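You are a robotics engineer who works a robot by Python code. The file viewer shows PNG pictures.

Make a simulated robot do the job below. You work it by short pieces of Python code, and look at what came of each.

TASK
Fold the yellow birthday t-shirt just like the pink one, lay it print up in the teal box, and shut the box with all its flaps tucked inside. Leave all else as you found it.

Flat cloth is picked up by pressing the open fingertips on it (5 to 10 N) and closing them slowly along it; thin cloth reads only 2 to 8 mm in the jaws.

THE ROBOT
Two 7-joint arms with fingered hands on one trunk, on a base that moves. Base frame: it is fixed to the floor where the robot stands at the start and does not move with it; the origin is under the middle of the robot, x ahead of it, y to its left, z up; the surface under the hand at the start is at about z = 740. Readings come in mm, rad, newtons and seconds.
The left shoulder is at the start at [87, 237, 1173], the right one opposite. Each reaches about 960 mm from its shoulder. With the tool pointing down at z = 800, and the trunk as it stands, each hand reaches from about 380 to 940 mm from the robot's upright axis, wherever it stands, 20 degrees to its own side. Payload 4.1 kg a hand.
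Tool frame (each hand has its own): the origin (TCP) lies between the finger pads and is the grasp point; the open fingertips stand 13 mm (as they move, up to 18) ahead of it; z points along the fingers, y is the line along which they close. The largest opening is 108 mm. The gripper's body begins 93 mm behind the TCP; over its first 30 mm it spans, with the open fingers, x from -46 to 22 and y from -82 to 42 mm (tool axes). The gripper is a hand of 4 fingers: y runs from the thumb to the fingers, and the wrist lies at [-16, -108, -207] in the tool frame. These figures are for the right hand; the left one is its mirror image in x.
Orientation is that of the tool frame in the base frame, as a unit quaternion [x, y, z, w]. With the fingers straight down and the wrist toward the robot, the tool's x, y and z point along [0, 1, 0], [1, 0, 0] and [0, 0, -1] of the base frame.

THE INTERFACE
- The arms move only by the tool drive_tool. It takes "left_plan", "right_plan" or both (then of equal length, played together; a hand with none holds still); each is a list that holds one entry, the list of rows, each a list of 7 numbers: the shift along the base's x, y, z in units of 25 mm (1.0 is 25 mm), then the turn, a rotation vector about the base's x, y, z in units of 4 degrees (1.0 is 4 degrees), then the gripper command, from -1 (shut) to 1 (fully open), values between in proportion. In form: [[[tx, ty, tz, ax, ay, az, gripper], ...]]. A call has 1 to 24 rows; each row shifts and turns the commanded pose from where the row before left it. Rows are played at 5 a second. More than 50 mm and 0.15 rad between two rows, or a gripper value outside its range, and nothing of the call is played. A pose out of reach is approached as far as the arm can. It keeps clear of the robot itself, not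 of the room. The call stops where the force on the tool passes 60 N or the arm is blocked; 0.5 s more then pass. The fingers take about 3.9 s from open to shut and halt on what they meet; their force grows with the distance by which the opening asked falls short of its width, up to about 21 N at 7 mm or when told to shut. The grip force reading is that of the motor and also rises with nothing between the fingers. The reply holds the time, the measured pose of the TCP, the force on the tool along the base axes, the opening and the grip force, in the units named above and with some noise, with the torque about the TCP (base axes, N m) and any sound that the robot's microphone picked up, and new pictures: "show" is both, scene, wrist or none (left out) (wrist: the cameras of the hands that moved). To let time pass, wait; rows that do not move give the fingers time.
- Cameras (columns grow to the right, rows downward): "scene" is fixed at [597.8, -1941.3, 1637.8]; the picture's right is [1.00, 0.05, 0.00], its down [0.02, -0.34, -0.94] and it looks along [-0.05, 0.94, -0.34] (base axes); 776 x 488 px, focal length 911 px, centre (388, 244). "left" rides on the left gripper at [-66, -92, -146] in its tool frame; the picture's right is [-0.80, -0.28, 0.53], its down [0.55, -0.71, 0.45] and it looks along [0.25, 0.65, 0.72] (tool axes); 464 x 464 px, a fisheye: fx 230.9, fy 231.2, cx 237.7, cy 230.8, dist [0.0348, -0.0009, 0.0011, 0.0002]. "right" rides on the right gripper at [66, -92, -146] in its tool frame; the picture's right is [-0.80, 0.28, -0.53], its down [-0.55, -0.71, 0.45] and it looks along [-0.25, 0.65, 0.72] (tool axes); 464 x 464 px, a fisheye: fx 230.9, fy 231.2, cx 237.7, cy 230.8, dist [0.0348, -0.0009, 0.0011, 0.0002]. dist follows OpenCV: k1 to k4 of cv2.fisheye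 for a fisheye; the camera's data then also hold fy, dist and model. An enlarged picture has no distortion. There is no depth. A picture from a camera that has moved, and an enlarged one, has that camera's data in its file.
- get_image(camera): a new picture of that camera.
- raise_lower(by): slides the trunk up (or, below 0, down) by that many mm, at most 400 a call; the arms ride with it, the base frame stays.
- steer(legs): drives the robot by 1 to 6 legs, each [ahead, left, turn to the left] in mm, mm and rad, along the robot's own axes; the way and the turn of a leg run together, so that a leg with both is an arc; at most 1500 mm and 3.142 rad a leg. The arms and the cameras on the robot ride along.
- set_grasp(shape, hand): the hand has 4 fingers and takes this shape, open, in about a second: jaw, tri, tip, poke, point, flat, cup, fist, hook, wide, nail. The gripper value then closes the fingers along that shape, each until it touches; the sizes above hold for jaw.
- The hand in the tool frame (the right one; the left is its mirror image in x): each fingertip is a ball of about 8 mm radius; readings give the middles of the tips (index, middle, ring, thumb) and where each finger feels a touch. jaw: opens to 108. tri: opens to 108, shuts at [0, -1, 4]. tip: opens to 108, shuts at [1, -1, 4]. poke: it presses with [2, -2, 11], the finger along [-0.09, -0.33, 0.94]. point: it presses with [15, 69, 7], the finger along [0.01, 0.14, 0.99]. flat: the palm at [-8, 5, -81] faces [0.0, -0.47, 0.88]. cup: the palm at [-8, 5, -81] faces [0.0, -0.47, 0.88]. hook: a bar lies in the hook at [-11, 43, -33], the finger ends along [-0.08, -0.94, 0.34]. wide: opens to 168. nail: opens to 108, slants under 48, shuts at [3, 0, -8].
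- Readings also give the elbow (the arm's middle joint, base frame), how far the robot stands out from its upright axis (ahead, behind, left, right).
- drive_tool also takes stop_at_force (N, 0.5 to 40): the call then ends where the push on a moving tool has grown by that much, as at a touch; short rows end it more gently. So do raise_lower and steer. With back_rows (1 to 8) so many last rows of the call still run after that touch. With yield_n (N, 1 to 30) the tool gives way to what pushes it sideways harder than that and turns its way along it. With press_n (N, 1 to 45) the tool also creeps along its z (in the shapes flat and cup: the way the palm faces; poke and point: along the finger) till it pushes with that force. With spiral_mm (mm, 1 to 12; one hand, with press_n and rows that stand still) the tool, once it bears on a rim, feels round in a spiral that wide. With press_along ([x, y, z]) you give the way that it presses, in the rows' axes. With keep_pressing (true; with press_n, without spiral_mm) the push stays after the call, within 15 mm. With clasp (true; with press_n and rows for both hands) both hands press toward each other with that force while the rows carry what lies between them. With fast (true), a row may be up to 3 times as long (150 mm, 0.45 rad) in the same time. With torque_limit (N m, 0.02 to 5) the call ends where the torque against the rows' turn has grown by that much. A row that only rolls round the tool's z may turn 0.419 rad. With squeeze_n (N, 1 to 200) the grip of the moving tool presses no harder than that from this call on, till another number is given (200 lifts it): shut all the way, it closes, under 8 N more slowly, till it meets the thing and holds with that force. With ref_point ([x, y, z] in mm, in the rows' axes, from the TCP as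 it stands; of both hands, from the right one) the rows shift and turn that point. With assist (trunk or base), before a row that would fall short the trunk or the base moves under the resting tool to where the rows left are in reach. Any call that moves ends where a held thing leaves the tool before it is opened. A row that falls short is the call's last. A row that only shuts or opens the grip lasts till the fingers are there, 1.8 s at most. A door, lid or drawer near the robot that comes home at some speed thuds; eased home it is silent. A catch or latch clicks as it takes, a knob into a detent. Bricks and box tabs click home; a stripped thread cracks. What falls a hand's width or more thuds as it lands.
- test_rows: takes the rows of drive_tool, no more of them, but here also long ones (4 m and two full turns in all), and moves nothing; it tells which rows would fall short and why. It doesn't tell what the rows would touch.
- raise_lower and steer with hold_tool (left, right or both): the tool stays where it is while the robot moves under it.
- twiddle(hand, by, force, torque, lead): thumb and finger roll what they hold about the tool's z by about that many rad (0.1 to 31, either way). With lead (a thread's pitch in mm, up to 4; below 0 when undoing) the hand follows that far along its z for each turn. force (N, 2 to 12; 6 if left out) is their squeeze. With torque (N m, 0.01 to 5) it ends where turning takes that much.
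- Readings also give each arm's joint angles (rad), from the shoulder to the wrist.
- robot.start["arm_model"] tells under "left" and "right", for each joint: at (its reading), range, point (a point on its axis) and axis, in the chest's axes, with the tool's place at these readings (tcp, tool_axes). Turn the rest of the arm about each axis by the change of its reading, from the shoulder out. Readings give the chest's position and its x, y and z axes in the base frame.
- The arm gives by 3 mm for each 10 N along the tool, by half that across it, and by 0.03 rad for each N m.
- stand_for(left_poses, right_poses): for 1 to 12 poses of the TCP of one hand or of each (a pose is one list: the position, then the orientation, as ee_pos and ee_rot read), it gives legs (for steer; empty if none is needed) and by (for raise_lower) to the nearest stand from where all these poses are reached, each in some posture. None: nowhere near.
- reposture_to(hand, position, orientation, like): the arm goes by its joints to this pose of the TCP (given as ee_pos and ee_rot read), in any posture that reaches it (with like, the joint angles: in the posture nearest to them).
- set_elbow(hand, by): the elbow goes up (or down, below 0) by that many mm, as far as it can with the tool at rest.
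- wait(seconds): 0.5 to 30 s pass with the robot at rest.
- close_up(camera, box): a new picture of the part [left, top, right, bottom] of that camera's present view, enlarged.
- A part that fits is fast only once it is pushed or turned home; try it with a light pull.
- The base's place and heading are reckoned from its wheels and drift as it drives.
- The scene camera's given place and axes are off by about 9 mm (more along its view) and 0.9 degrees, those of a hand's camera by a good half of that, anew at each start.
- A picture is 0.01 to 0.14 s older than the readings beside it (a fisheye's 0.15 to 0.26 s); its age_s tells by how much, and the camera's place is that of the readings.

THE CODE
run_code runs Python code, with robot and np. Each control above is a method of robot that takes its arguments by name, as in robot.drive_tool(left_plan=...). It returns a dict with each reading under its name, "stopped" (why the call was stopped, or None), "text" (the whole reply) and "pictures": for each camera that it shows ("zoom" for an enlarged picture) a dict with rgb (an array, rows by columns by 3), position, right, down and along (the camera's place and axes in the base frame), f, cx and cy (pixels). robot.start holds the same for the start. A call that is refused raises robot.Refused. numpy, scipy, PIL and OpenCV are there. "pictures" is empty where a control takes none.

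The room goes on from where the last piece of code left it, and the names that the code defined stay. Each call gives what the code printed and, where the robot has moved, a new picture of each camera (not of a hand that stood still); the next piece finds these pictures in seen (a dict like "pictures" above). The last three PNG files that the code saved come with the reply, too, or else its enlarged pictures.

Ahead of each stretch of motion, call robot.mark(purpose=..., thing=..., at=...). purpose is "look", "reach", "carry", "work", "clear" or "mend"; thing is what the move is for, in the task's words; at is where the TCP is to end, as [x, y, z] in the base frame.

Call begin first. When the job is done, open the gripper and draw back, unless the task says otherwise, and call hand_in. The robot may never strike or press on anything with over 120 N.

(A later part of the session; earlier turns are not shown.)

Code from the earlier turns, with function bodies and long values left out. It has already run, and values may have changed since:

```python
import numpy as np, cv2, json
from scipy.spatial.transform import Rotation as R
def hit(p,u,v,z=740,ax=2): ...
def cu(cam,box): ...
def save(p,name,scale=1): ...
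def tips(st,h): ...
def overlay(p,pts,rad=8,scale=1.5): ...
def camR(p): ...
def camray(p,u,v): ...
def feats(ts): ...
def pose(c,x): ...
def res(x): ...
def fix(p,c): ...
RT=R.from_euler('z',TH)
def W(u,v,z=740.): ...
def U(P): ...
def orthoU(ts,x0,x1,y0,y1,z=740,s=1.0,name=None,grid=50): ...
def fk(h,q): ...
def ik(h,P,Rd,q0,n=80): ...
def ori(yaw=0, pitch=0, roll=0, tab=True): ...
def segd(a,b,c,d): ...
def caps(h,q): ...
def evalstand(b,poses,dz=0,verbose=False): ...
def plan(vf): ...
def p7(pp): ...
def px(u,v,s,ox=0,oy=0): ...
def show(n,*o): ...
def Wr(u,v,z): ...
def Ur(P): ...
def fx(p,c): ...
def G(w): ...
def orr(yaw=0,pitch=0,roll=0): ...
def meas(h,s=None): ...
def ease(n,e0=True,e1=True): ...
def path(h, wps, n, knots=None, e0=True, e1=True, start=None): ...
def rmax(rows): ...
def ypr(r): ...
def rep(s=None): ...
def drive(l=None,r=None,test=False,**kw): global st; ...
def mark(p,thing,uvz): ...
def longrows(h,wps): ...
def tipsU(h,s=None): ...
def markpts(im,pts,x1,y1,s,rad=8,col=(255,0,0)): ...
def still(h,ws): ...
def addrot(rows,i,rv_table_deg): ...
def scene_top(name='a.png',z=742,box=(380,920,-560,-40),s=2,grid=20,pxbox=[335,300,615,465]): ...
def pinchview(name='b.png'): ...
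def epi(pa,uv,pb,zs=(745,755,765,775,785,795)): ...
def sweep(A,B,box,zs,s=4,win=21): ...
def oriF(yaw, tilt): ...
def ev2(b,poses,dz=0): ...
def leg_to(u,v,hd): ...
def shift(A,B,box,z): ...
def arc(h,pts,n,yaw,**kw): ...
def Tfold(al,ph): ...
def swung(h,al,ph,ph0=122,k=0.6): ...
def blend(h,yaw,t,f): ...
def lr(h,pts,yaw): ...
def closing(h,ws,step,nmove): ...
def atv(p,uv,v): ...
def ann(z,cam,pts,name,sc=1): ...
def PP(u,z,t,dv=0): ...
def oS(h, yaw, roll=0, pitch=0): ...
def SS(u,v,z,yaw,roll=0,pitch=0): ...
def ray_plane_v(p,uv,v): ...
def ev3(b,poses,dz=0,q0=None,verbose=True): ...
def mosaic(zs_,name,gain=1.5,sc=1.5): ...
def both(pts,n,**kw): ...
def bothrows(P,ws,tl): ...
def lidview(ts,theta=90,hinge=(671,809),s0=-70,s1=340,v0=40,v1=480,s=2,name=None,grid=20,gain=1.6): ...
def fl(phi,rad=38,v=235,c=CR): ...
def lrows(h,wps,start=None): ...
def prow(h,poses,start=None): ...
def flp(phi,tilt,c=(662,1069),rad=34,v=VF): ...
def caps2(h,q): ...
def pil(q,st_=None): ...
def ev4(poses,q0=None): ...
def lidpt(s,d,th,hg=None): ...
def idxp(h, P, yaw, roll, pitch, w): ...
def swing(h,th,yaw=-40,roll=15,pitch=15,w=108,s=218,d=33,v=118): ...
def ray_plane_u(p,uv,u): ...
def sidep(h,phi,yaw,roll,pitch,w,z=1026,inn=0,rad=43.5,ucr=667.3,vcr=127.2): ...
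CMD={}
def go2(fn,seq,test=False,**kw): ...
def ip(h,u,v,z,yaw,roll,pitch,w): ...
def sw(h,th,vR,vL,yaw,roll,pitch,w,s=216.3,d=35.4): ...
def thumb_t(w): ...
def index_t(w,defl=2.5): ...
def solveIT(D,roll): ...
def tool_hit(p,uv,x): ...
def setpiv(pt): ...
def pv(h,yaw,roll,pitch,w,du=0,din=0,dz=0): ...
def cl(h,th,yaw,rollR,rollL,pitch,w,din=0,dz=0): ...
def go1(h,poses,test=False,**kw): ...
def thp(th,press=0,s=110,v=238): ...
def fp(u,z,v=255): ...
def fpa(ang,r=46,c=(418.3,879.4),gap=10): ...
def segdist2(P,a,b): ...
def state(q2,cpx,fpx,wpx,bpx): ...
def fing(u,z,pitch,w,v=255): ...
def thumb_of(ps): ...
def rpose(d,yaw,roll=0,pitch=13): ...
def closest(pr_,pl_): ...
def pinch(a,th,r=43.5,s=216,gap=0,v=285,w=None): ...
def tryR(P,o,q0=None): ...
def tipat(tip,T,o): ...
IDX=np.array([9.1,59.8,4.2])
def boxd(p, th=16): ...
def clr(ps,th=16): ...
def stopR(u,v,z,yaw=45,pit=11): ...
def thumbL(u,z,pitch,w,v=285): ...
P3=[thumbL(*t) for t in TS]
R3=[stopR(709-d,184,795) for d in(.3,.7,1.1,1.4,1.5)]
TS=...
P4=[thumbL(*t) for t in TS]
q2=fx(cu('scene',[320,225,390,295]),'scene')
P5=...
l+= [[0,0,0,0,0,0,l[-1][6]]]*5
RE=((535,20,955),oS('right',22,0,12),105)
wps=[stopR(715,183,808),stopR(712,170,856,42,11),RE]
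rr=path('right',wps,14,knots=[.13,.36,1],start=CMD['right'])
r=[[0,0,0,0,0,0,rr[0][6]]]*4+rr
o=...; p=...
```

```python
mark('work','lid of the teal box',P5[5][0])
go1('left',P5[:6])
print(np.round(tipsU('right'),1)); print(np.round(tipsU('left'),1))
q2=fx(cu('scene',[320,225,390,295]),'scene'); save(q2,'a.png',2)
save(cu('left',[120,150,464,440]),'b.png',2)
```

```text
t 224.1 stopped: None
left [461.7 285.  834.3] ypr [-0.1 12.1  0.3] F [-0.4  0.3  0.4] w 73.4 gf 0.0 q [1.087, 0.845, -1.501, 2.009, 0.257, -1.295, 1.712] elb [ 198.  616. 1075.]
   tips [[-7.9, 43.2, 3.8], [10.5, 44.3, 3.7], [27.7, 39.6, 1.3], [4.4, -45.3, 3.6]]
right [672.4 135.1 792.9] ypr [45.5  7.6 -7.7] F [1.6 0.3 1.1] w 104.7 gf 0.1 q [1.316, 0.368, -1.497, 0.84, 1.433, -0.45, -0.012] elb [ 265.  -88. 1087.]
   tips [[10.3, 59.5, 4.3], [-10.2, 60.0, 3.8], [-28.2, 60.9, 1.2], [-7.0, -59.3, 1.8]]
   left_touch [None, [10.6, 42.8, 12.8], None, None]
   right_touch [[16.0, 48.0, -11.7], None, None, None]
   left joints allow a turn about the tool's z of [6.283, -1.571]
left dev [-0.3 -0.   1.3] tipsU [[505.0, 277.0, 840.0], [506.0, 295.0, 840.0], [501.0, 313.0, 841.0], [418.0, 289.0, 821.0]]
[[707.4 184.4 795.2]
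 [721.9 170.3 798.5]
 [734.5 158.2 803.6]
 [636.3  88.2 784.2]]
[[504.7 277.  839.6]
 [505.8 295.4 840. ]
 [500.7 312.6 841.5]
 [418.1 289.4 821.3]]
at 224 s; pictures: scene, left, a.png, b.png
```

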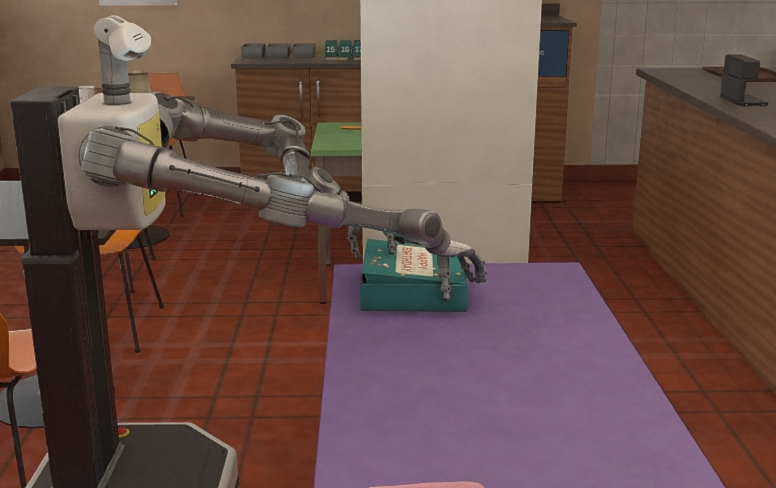

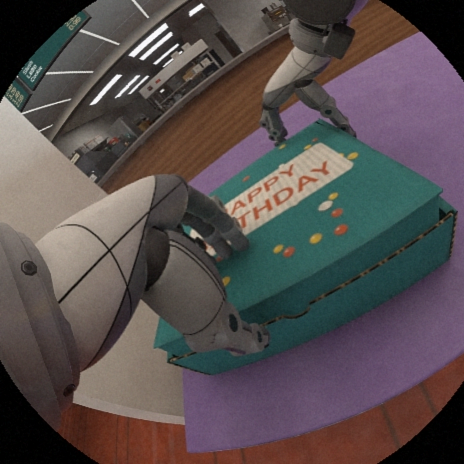

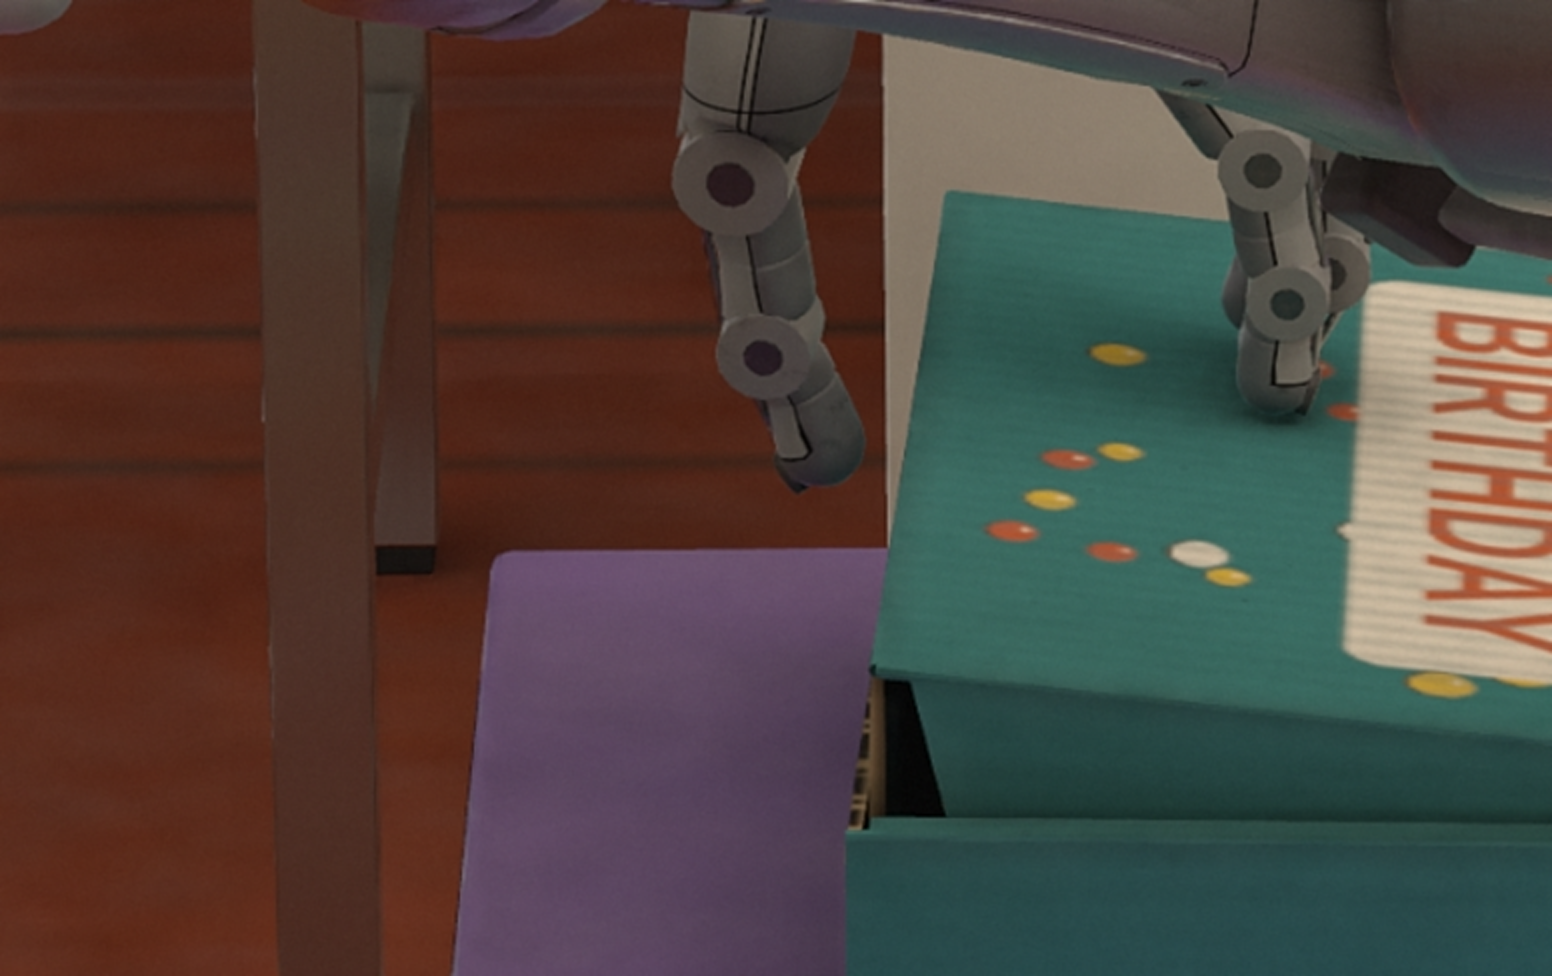

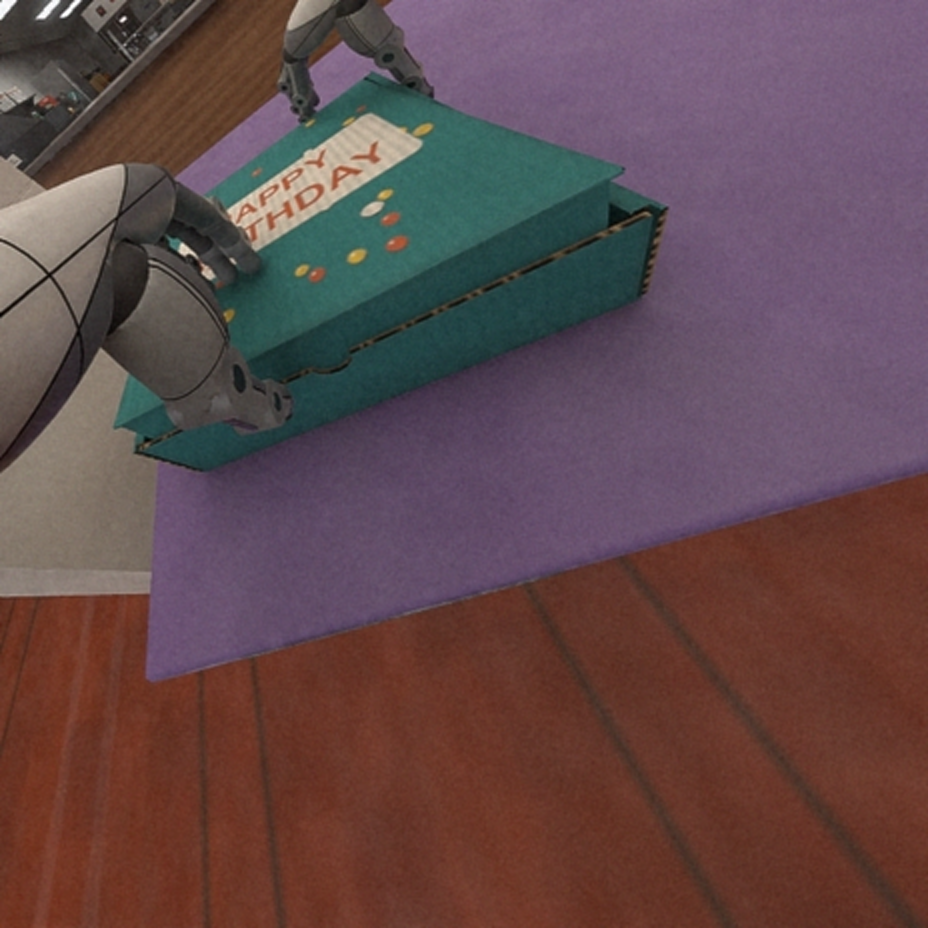

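```python
P6=P5[6:]
l=prow('left',P6,CMD['left']); l+= [[0,0,0,0,0,0,l[-1][6]]]*(len(rr)-len(l))
mark('work','lid of the teal box',P6[-1][0])
drive(l,rr); CMD['left']=(Wr(*P6[-1][0]),P6[-1][1]); CMD['right']=(Wr(*RE[0]),RE[1])
print(np.round(tipsU('left'),1))
q2=fx(cu('scene',[335,240,405,315]),'scene'); save(q2,'a.png',2)
save(cu('left',[120,150,464,440]),'b.png',2)
save(cu('scene',[325,205,485,320]),'c.png',2)
```

```text
t 227.6 stopped: None
left [453.3 284.5 810.8] ypr [-0.1 11.3  0.5] F [0.8 1.  1.1] w 84.1 gf 0.0 q [1.042, 0.826, -1.515, 1.984, 0.216, -1.281, 1.723] elb [ 193.  614. 1061.]
   tips [[-8.3, 49.6, 4.2], [10.0, 49.1, 4.4], [27.4, 49.8, 0.3], [5.9, -50.5, 2.9]]
right [534.   19.7 956.5] ypr [22.5 11.1 -4.4] F [0.7 2.2 0.6] w 104.7 gf 0.0 q [1.274, 1.014, -1.379, 1.908, 0.681, -0.897, 1.105] elb [ 189. -308. 1168.]
   tips [[8.7, 59.5, 4.1], [-10.2, 60.0, 3.8], [-28.2, 60.9, 1.2], [-7.0, -59.3, 1.8]]
   left_touch [None, [8.1, 48.8, 11.6], None, None]
   left joints allow a turn about the tool's z of [6.283, -1.571]
   right joints allow a turn about the tool's z of [2.269, -0.524]
[[502.8 276.1 816.3]
 [502.3 294.4 816.2]
 [502.2 311.8 820.5]
 [404.4 290.5 798.1]]
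at 228 s; pictures: scene, right, left, a.png, b.png, c.png
```

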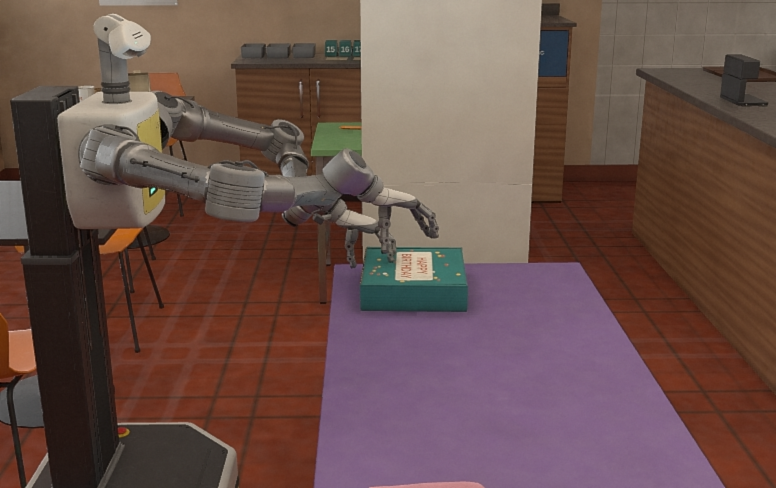

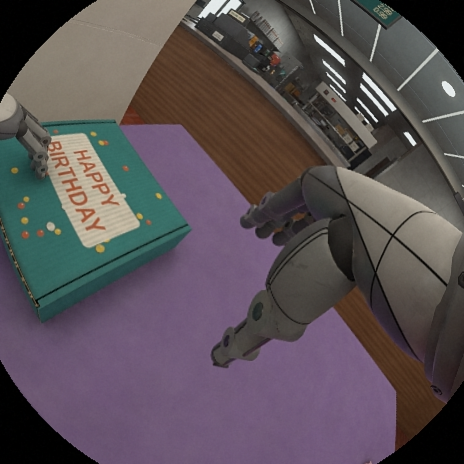

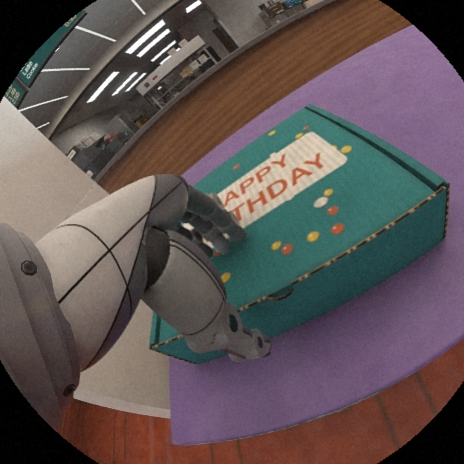

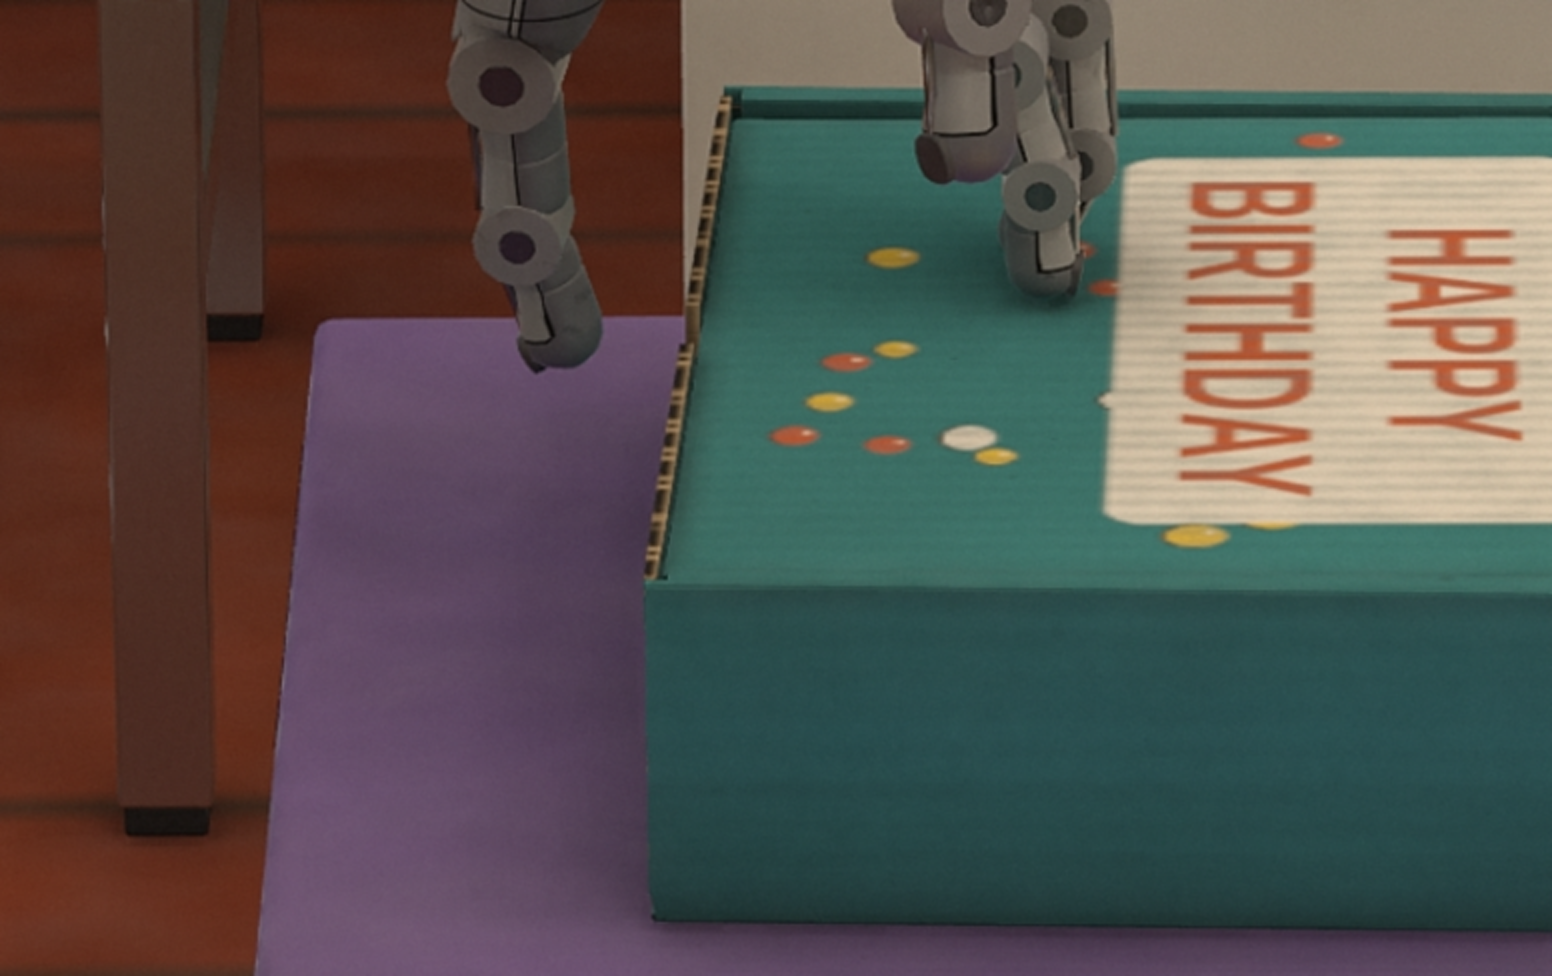

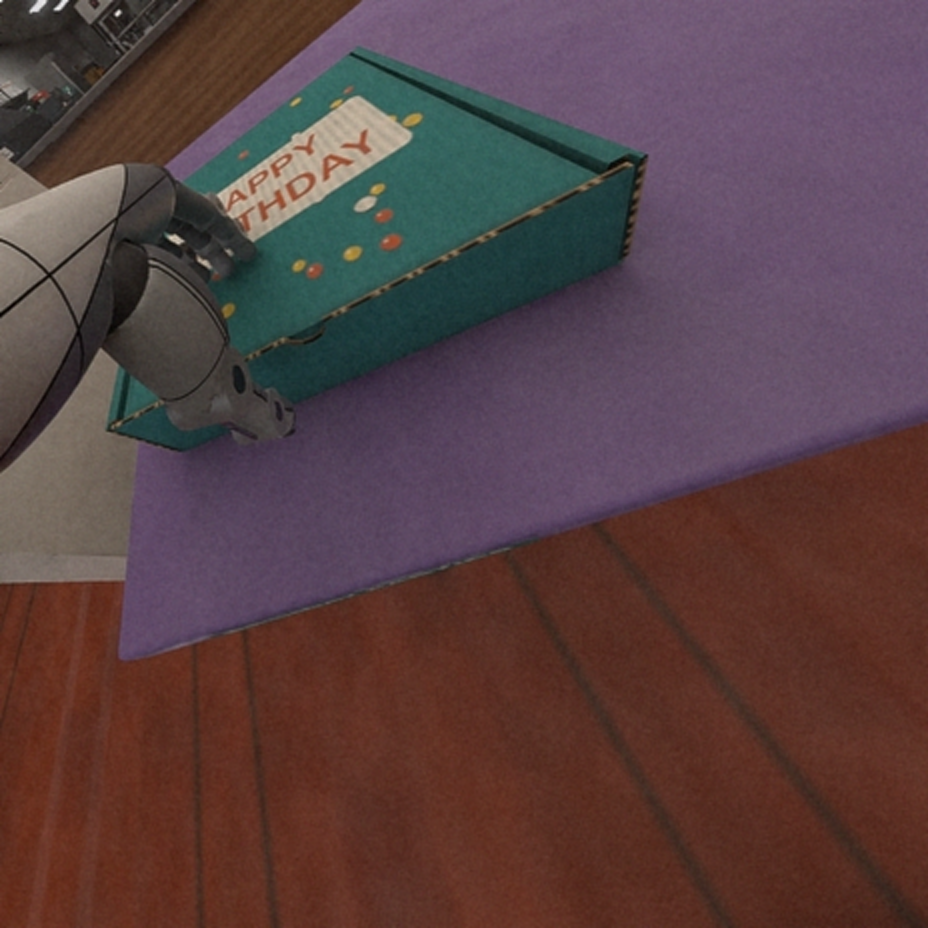

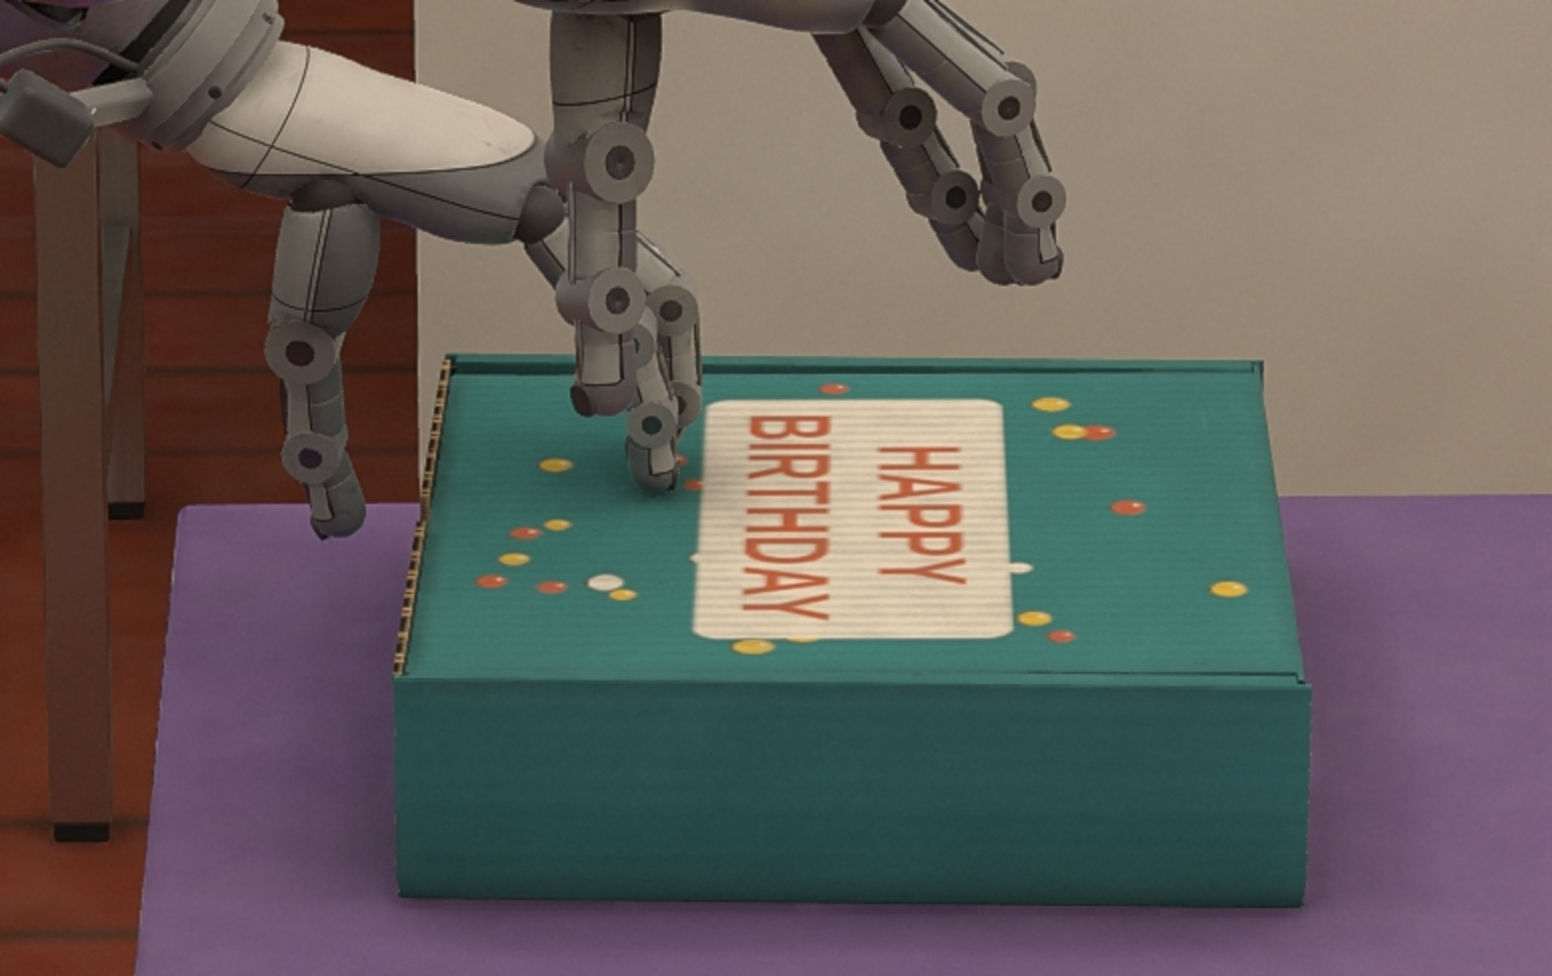

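```python
LE=((415,300,945),oS('left',0,0,12),105)
p0=P6[-1]
l=path('left',[((p0[0][0]-2,285,842),p0[1],92),LE],9,knots=[.3,1],start=CMD['left'])
ev4([('end',RE,LE)])
t=robot.test_rows(left_plan=[l]); print(t['text'][:200])
if 'every row is in reach' in t['text']:
    mark('clear','teal box',LE[0])
    drive(l,None); CMD['left']=(Wr(*LE[0]),LE[1])
    st=robot.wait(seconds=2)
    q2=fx(cu('scene',[335,225,495,330]),'scene'); save(q2,'a.png',2)
    save(cu('left',[100,120,464,464]),'b.png',2)
    save(cu('right',[0,90,250,340]),'c.png',2)
```

```text
end arms 164 pillar 147 | R (0, [1.27, 1.01, -1.38, 1.89, 0.68, -0.89, 1.1]) | L (0, [1.19, 0.99, -1.4, 2.29, 0.44, -1.45, 1.69])
every row is in reach
left fingertips at the last pose, as now bent (base frame): [[440.0, 329.0, 952.0], [437.0, 347.0, 952.0], [436.0, 365.0, 956.0], [341.0, 336.0, 932.0]]
t 230.3 stopped: None
left [415.1 300.3 945.7] ypr [-0.  11.7  0. ] F [-1.6  0.8 -1.5] w 105.3 gf 0.0 q [1.203, 0.998, -1.393, 2.306, 0.461, -1.464, 1.689] elb [ 188.  649. 1141.]
   tips [[-9.6, 57.4, 5.1], [9.5, 59.8, 5.1], [28.5, 60.5, 0.1], [6.8, -60.1, 1.9]]
right [534.1  19.9 956.5] ypr [22.5 11.  -4.5] F [0.8 2.1 0.5] w 104.7 gf 0.0 q [1.279, 1.016, -1.379, 1.908, 0.689, -0.901, 1.101] elb [ 189. -308. 1167.]
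   tips [[8.7, 59.5, 4.1], [-10.2, 60.0, 3.8], [-28.2, 60.9, 1.2], [-7.0, -59.3, 1.8]]
   left joints allow a turn about the tool's z of [1.222, -1.222]
at 232 s; pictures: scene, left, a.png, b.png, c.png
```

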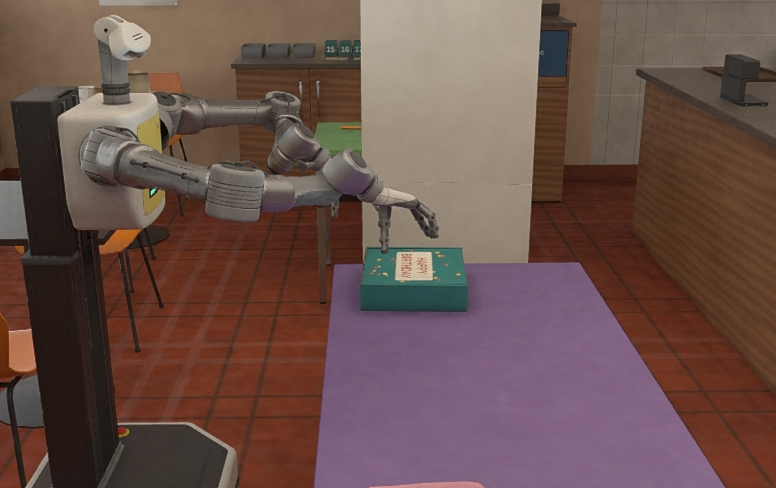

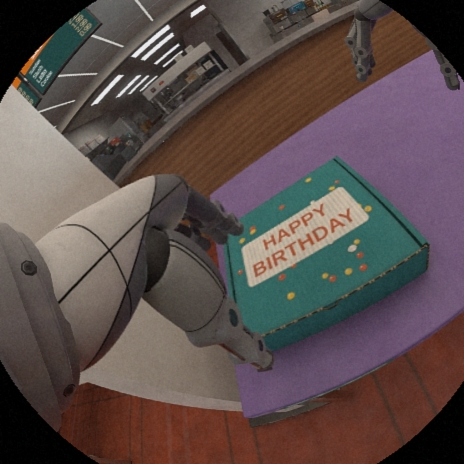

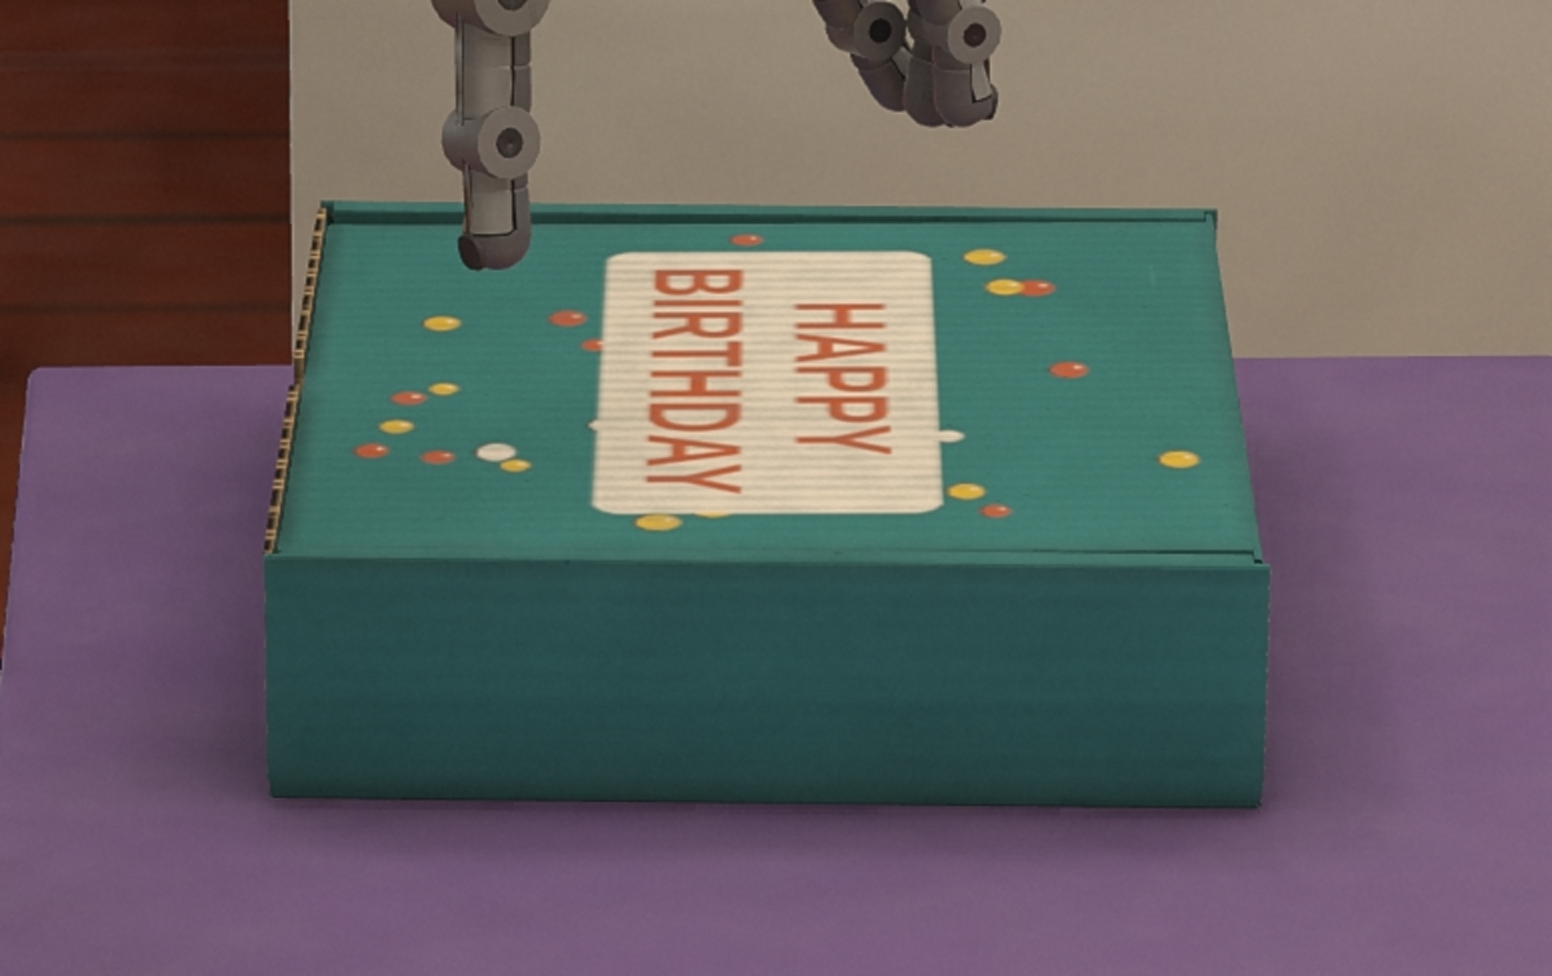

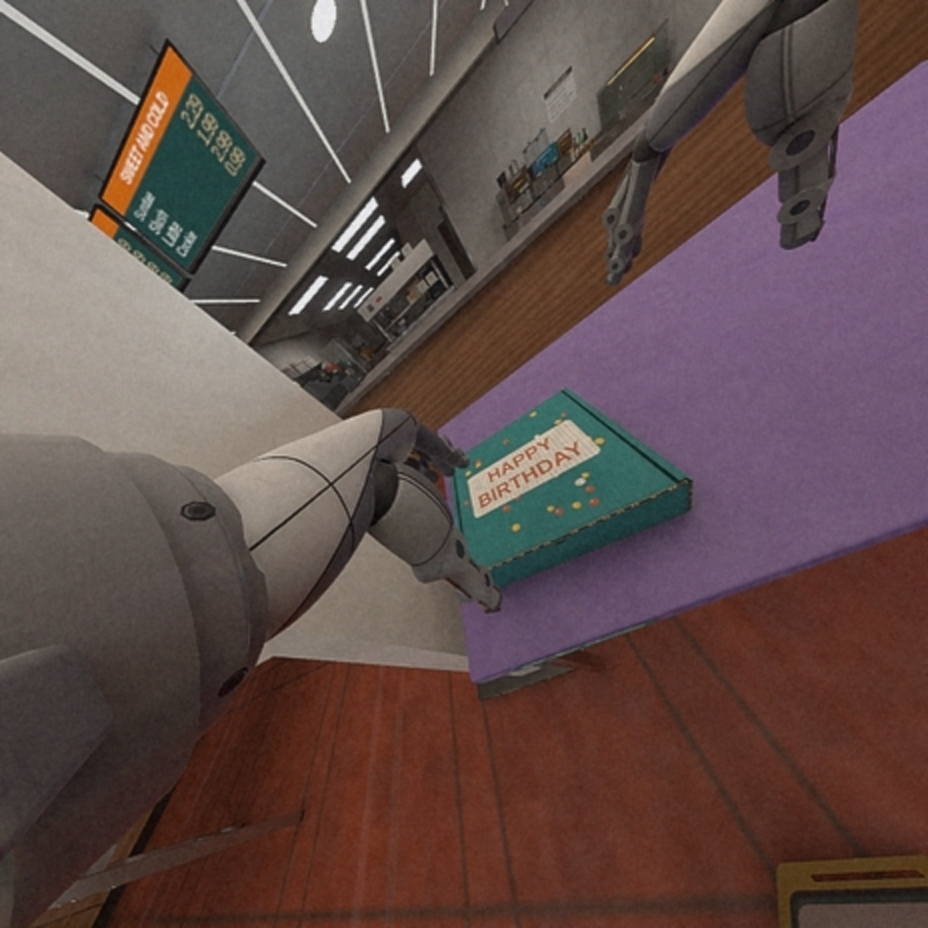

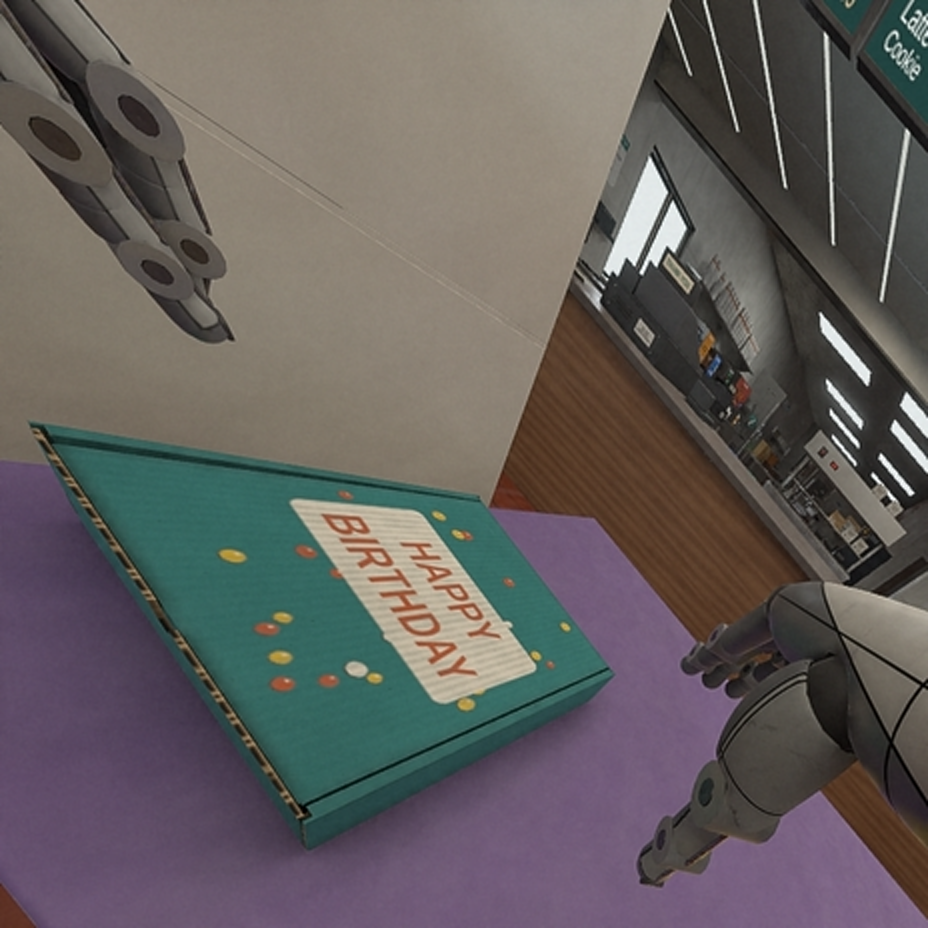

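```python
s0=robot.start['pictures']['scene']; s1=robot.get_image(camera='scene')['pictures']['scene']
save(np.vstack([s0['rgb'],s1['rgb']]),'a.png',1.5)
cs=[U(hit(q2,px(x,y,2),z)) if False else None for x,y,z in[(0,0,0)]]
def onz(p,x,y,z):
    a=ray_plane_v(p,(x,y),0); b=ray_plane_v(p,(x,y),400); return a+(b-a)*(z-a[2])/(b[2]-a[2])
A_=onz(q2,*px(272,797,2),738); B_=onz(q2,*px(1260,806,2),738); print('now',np.round(A_),np.round(B_),np.round(np.degrees(np.arctan2(*(B_-A_)[1::-1])),1))
save(np.hstack([s0['rgb'][240:330,330:490],s1['rgb'][240:330,330:490]]),'b.png',5)
save(cu('right',[290,380,440,464]),'c.png',2)
```

```text
now [426. 119. 738.] [691. 106. 738.] -2.9
at 232 s; pictures: a.png, b.png, c.png
```

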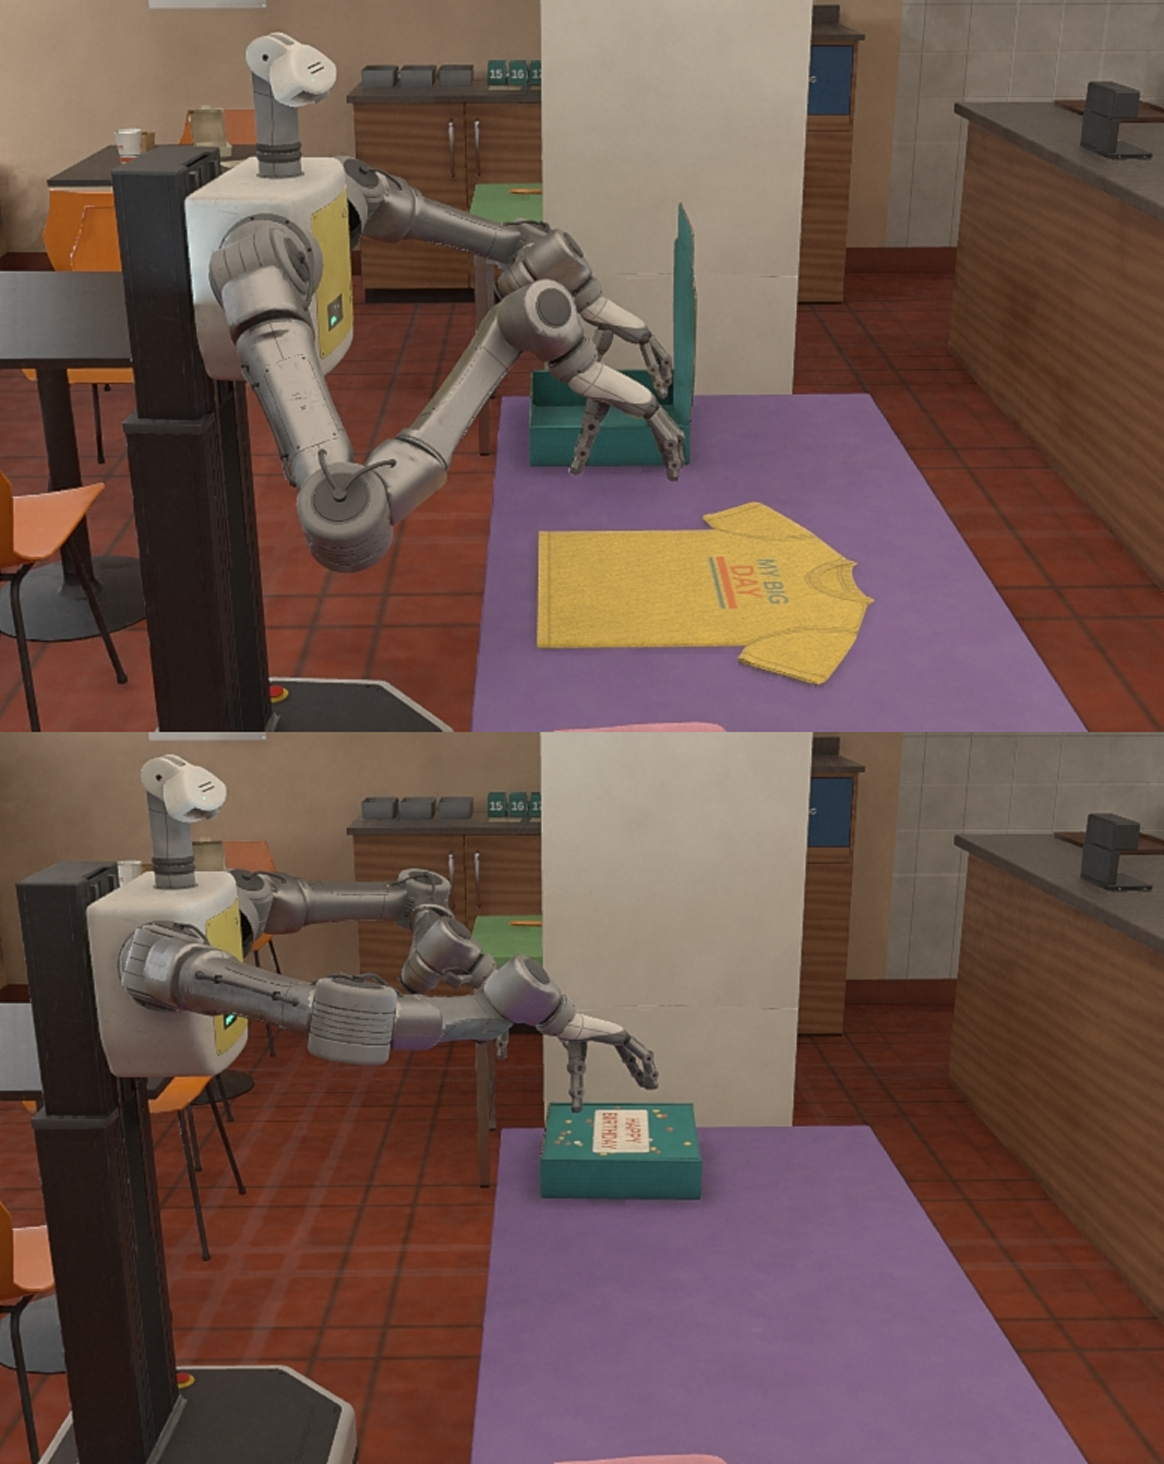

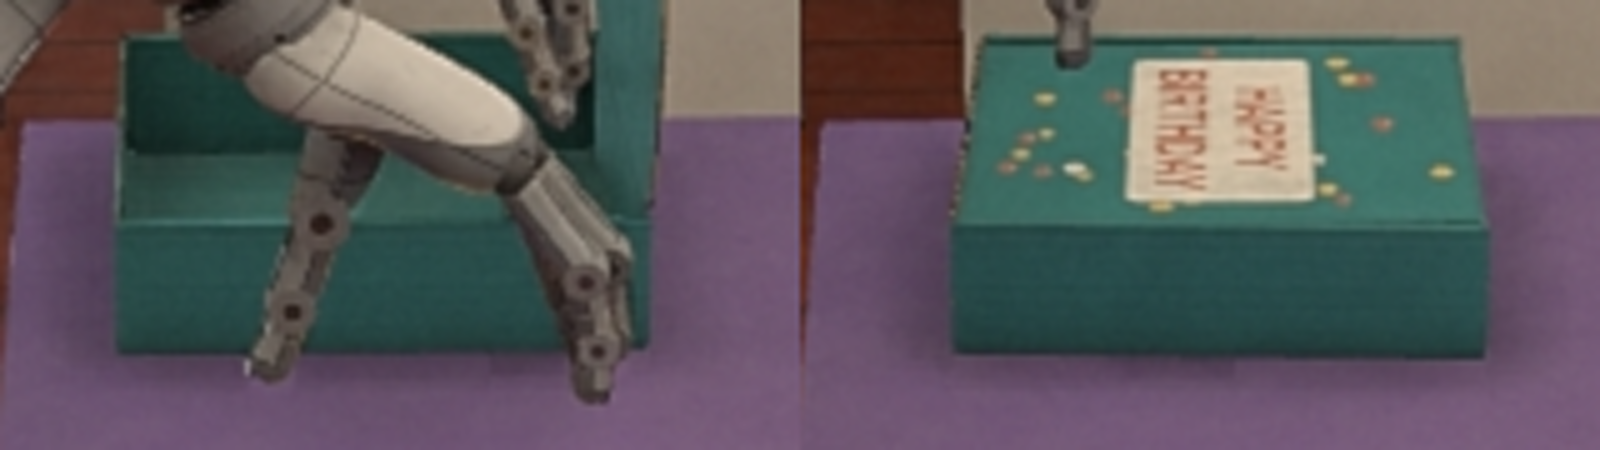

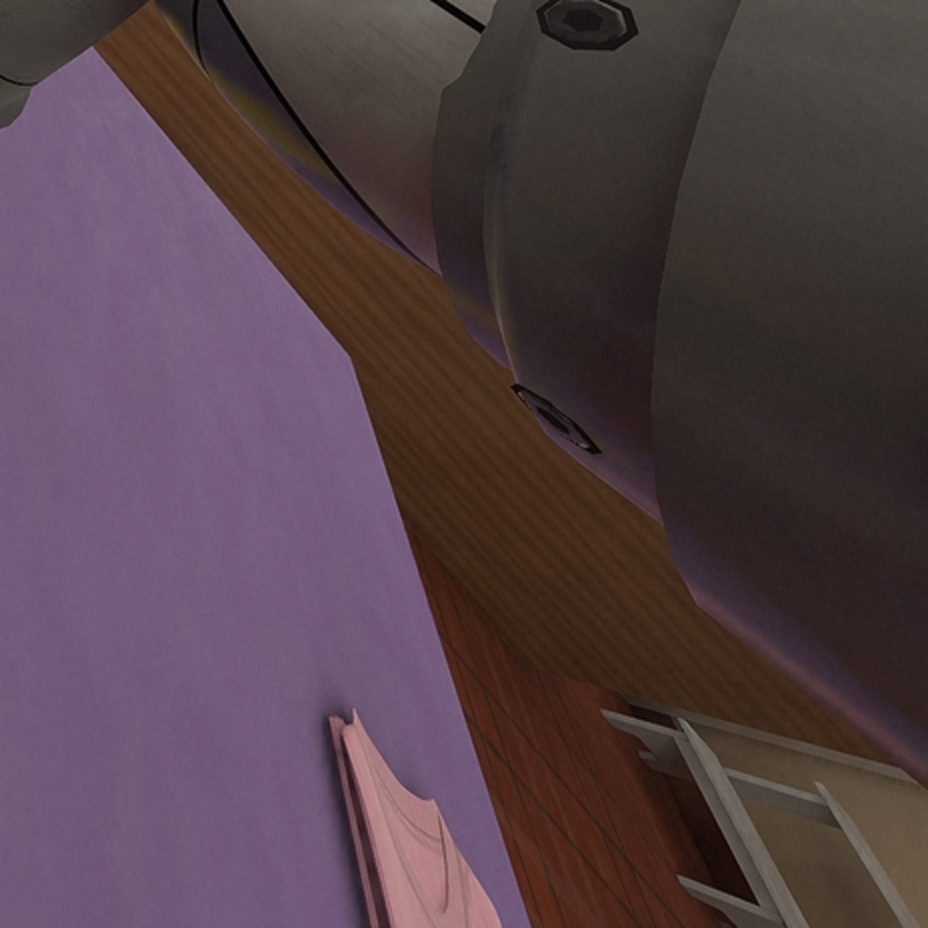

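Request:
hand_in()

```text
Handed in.
```

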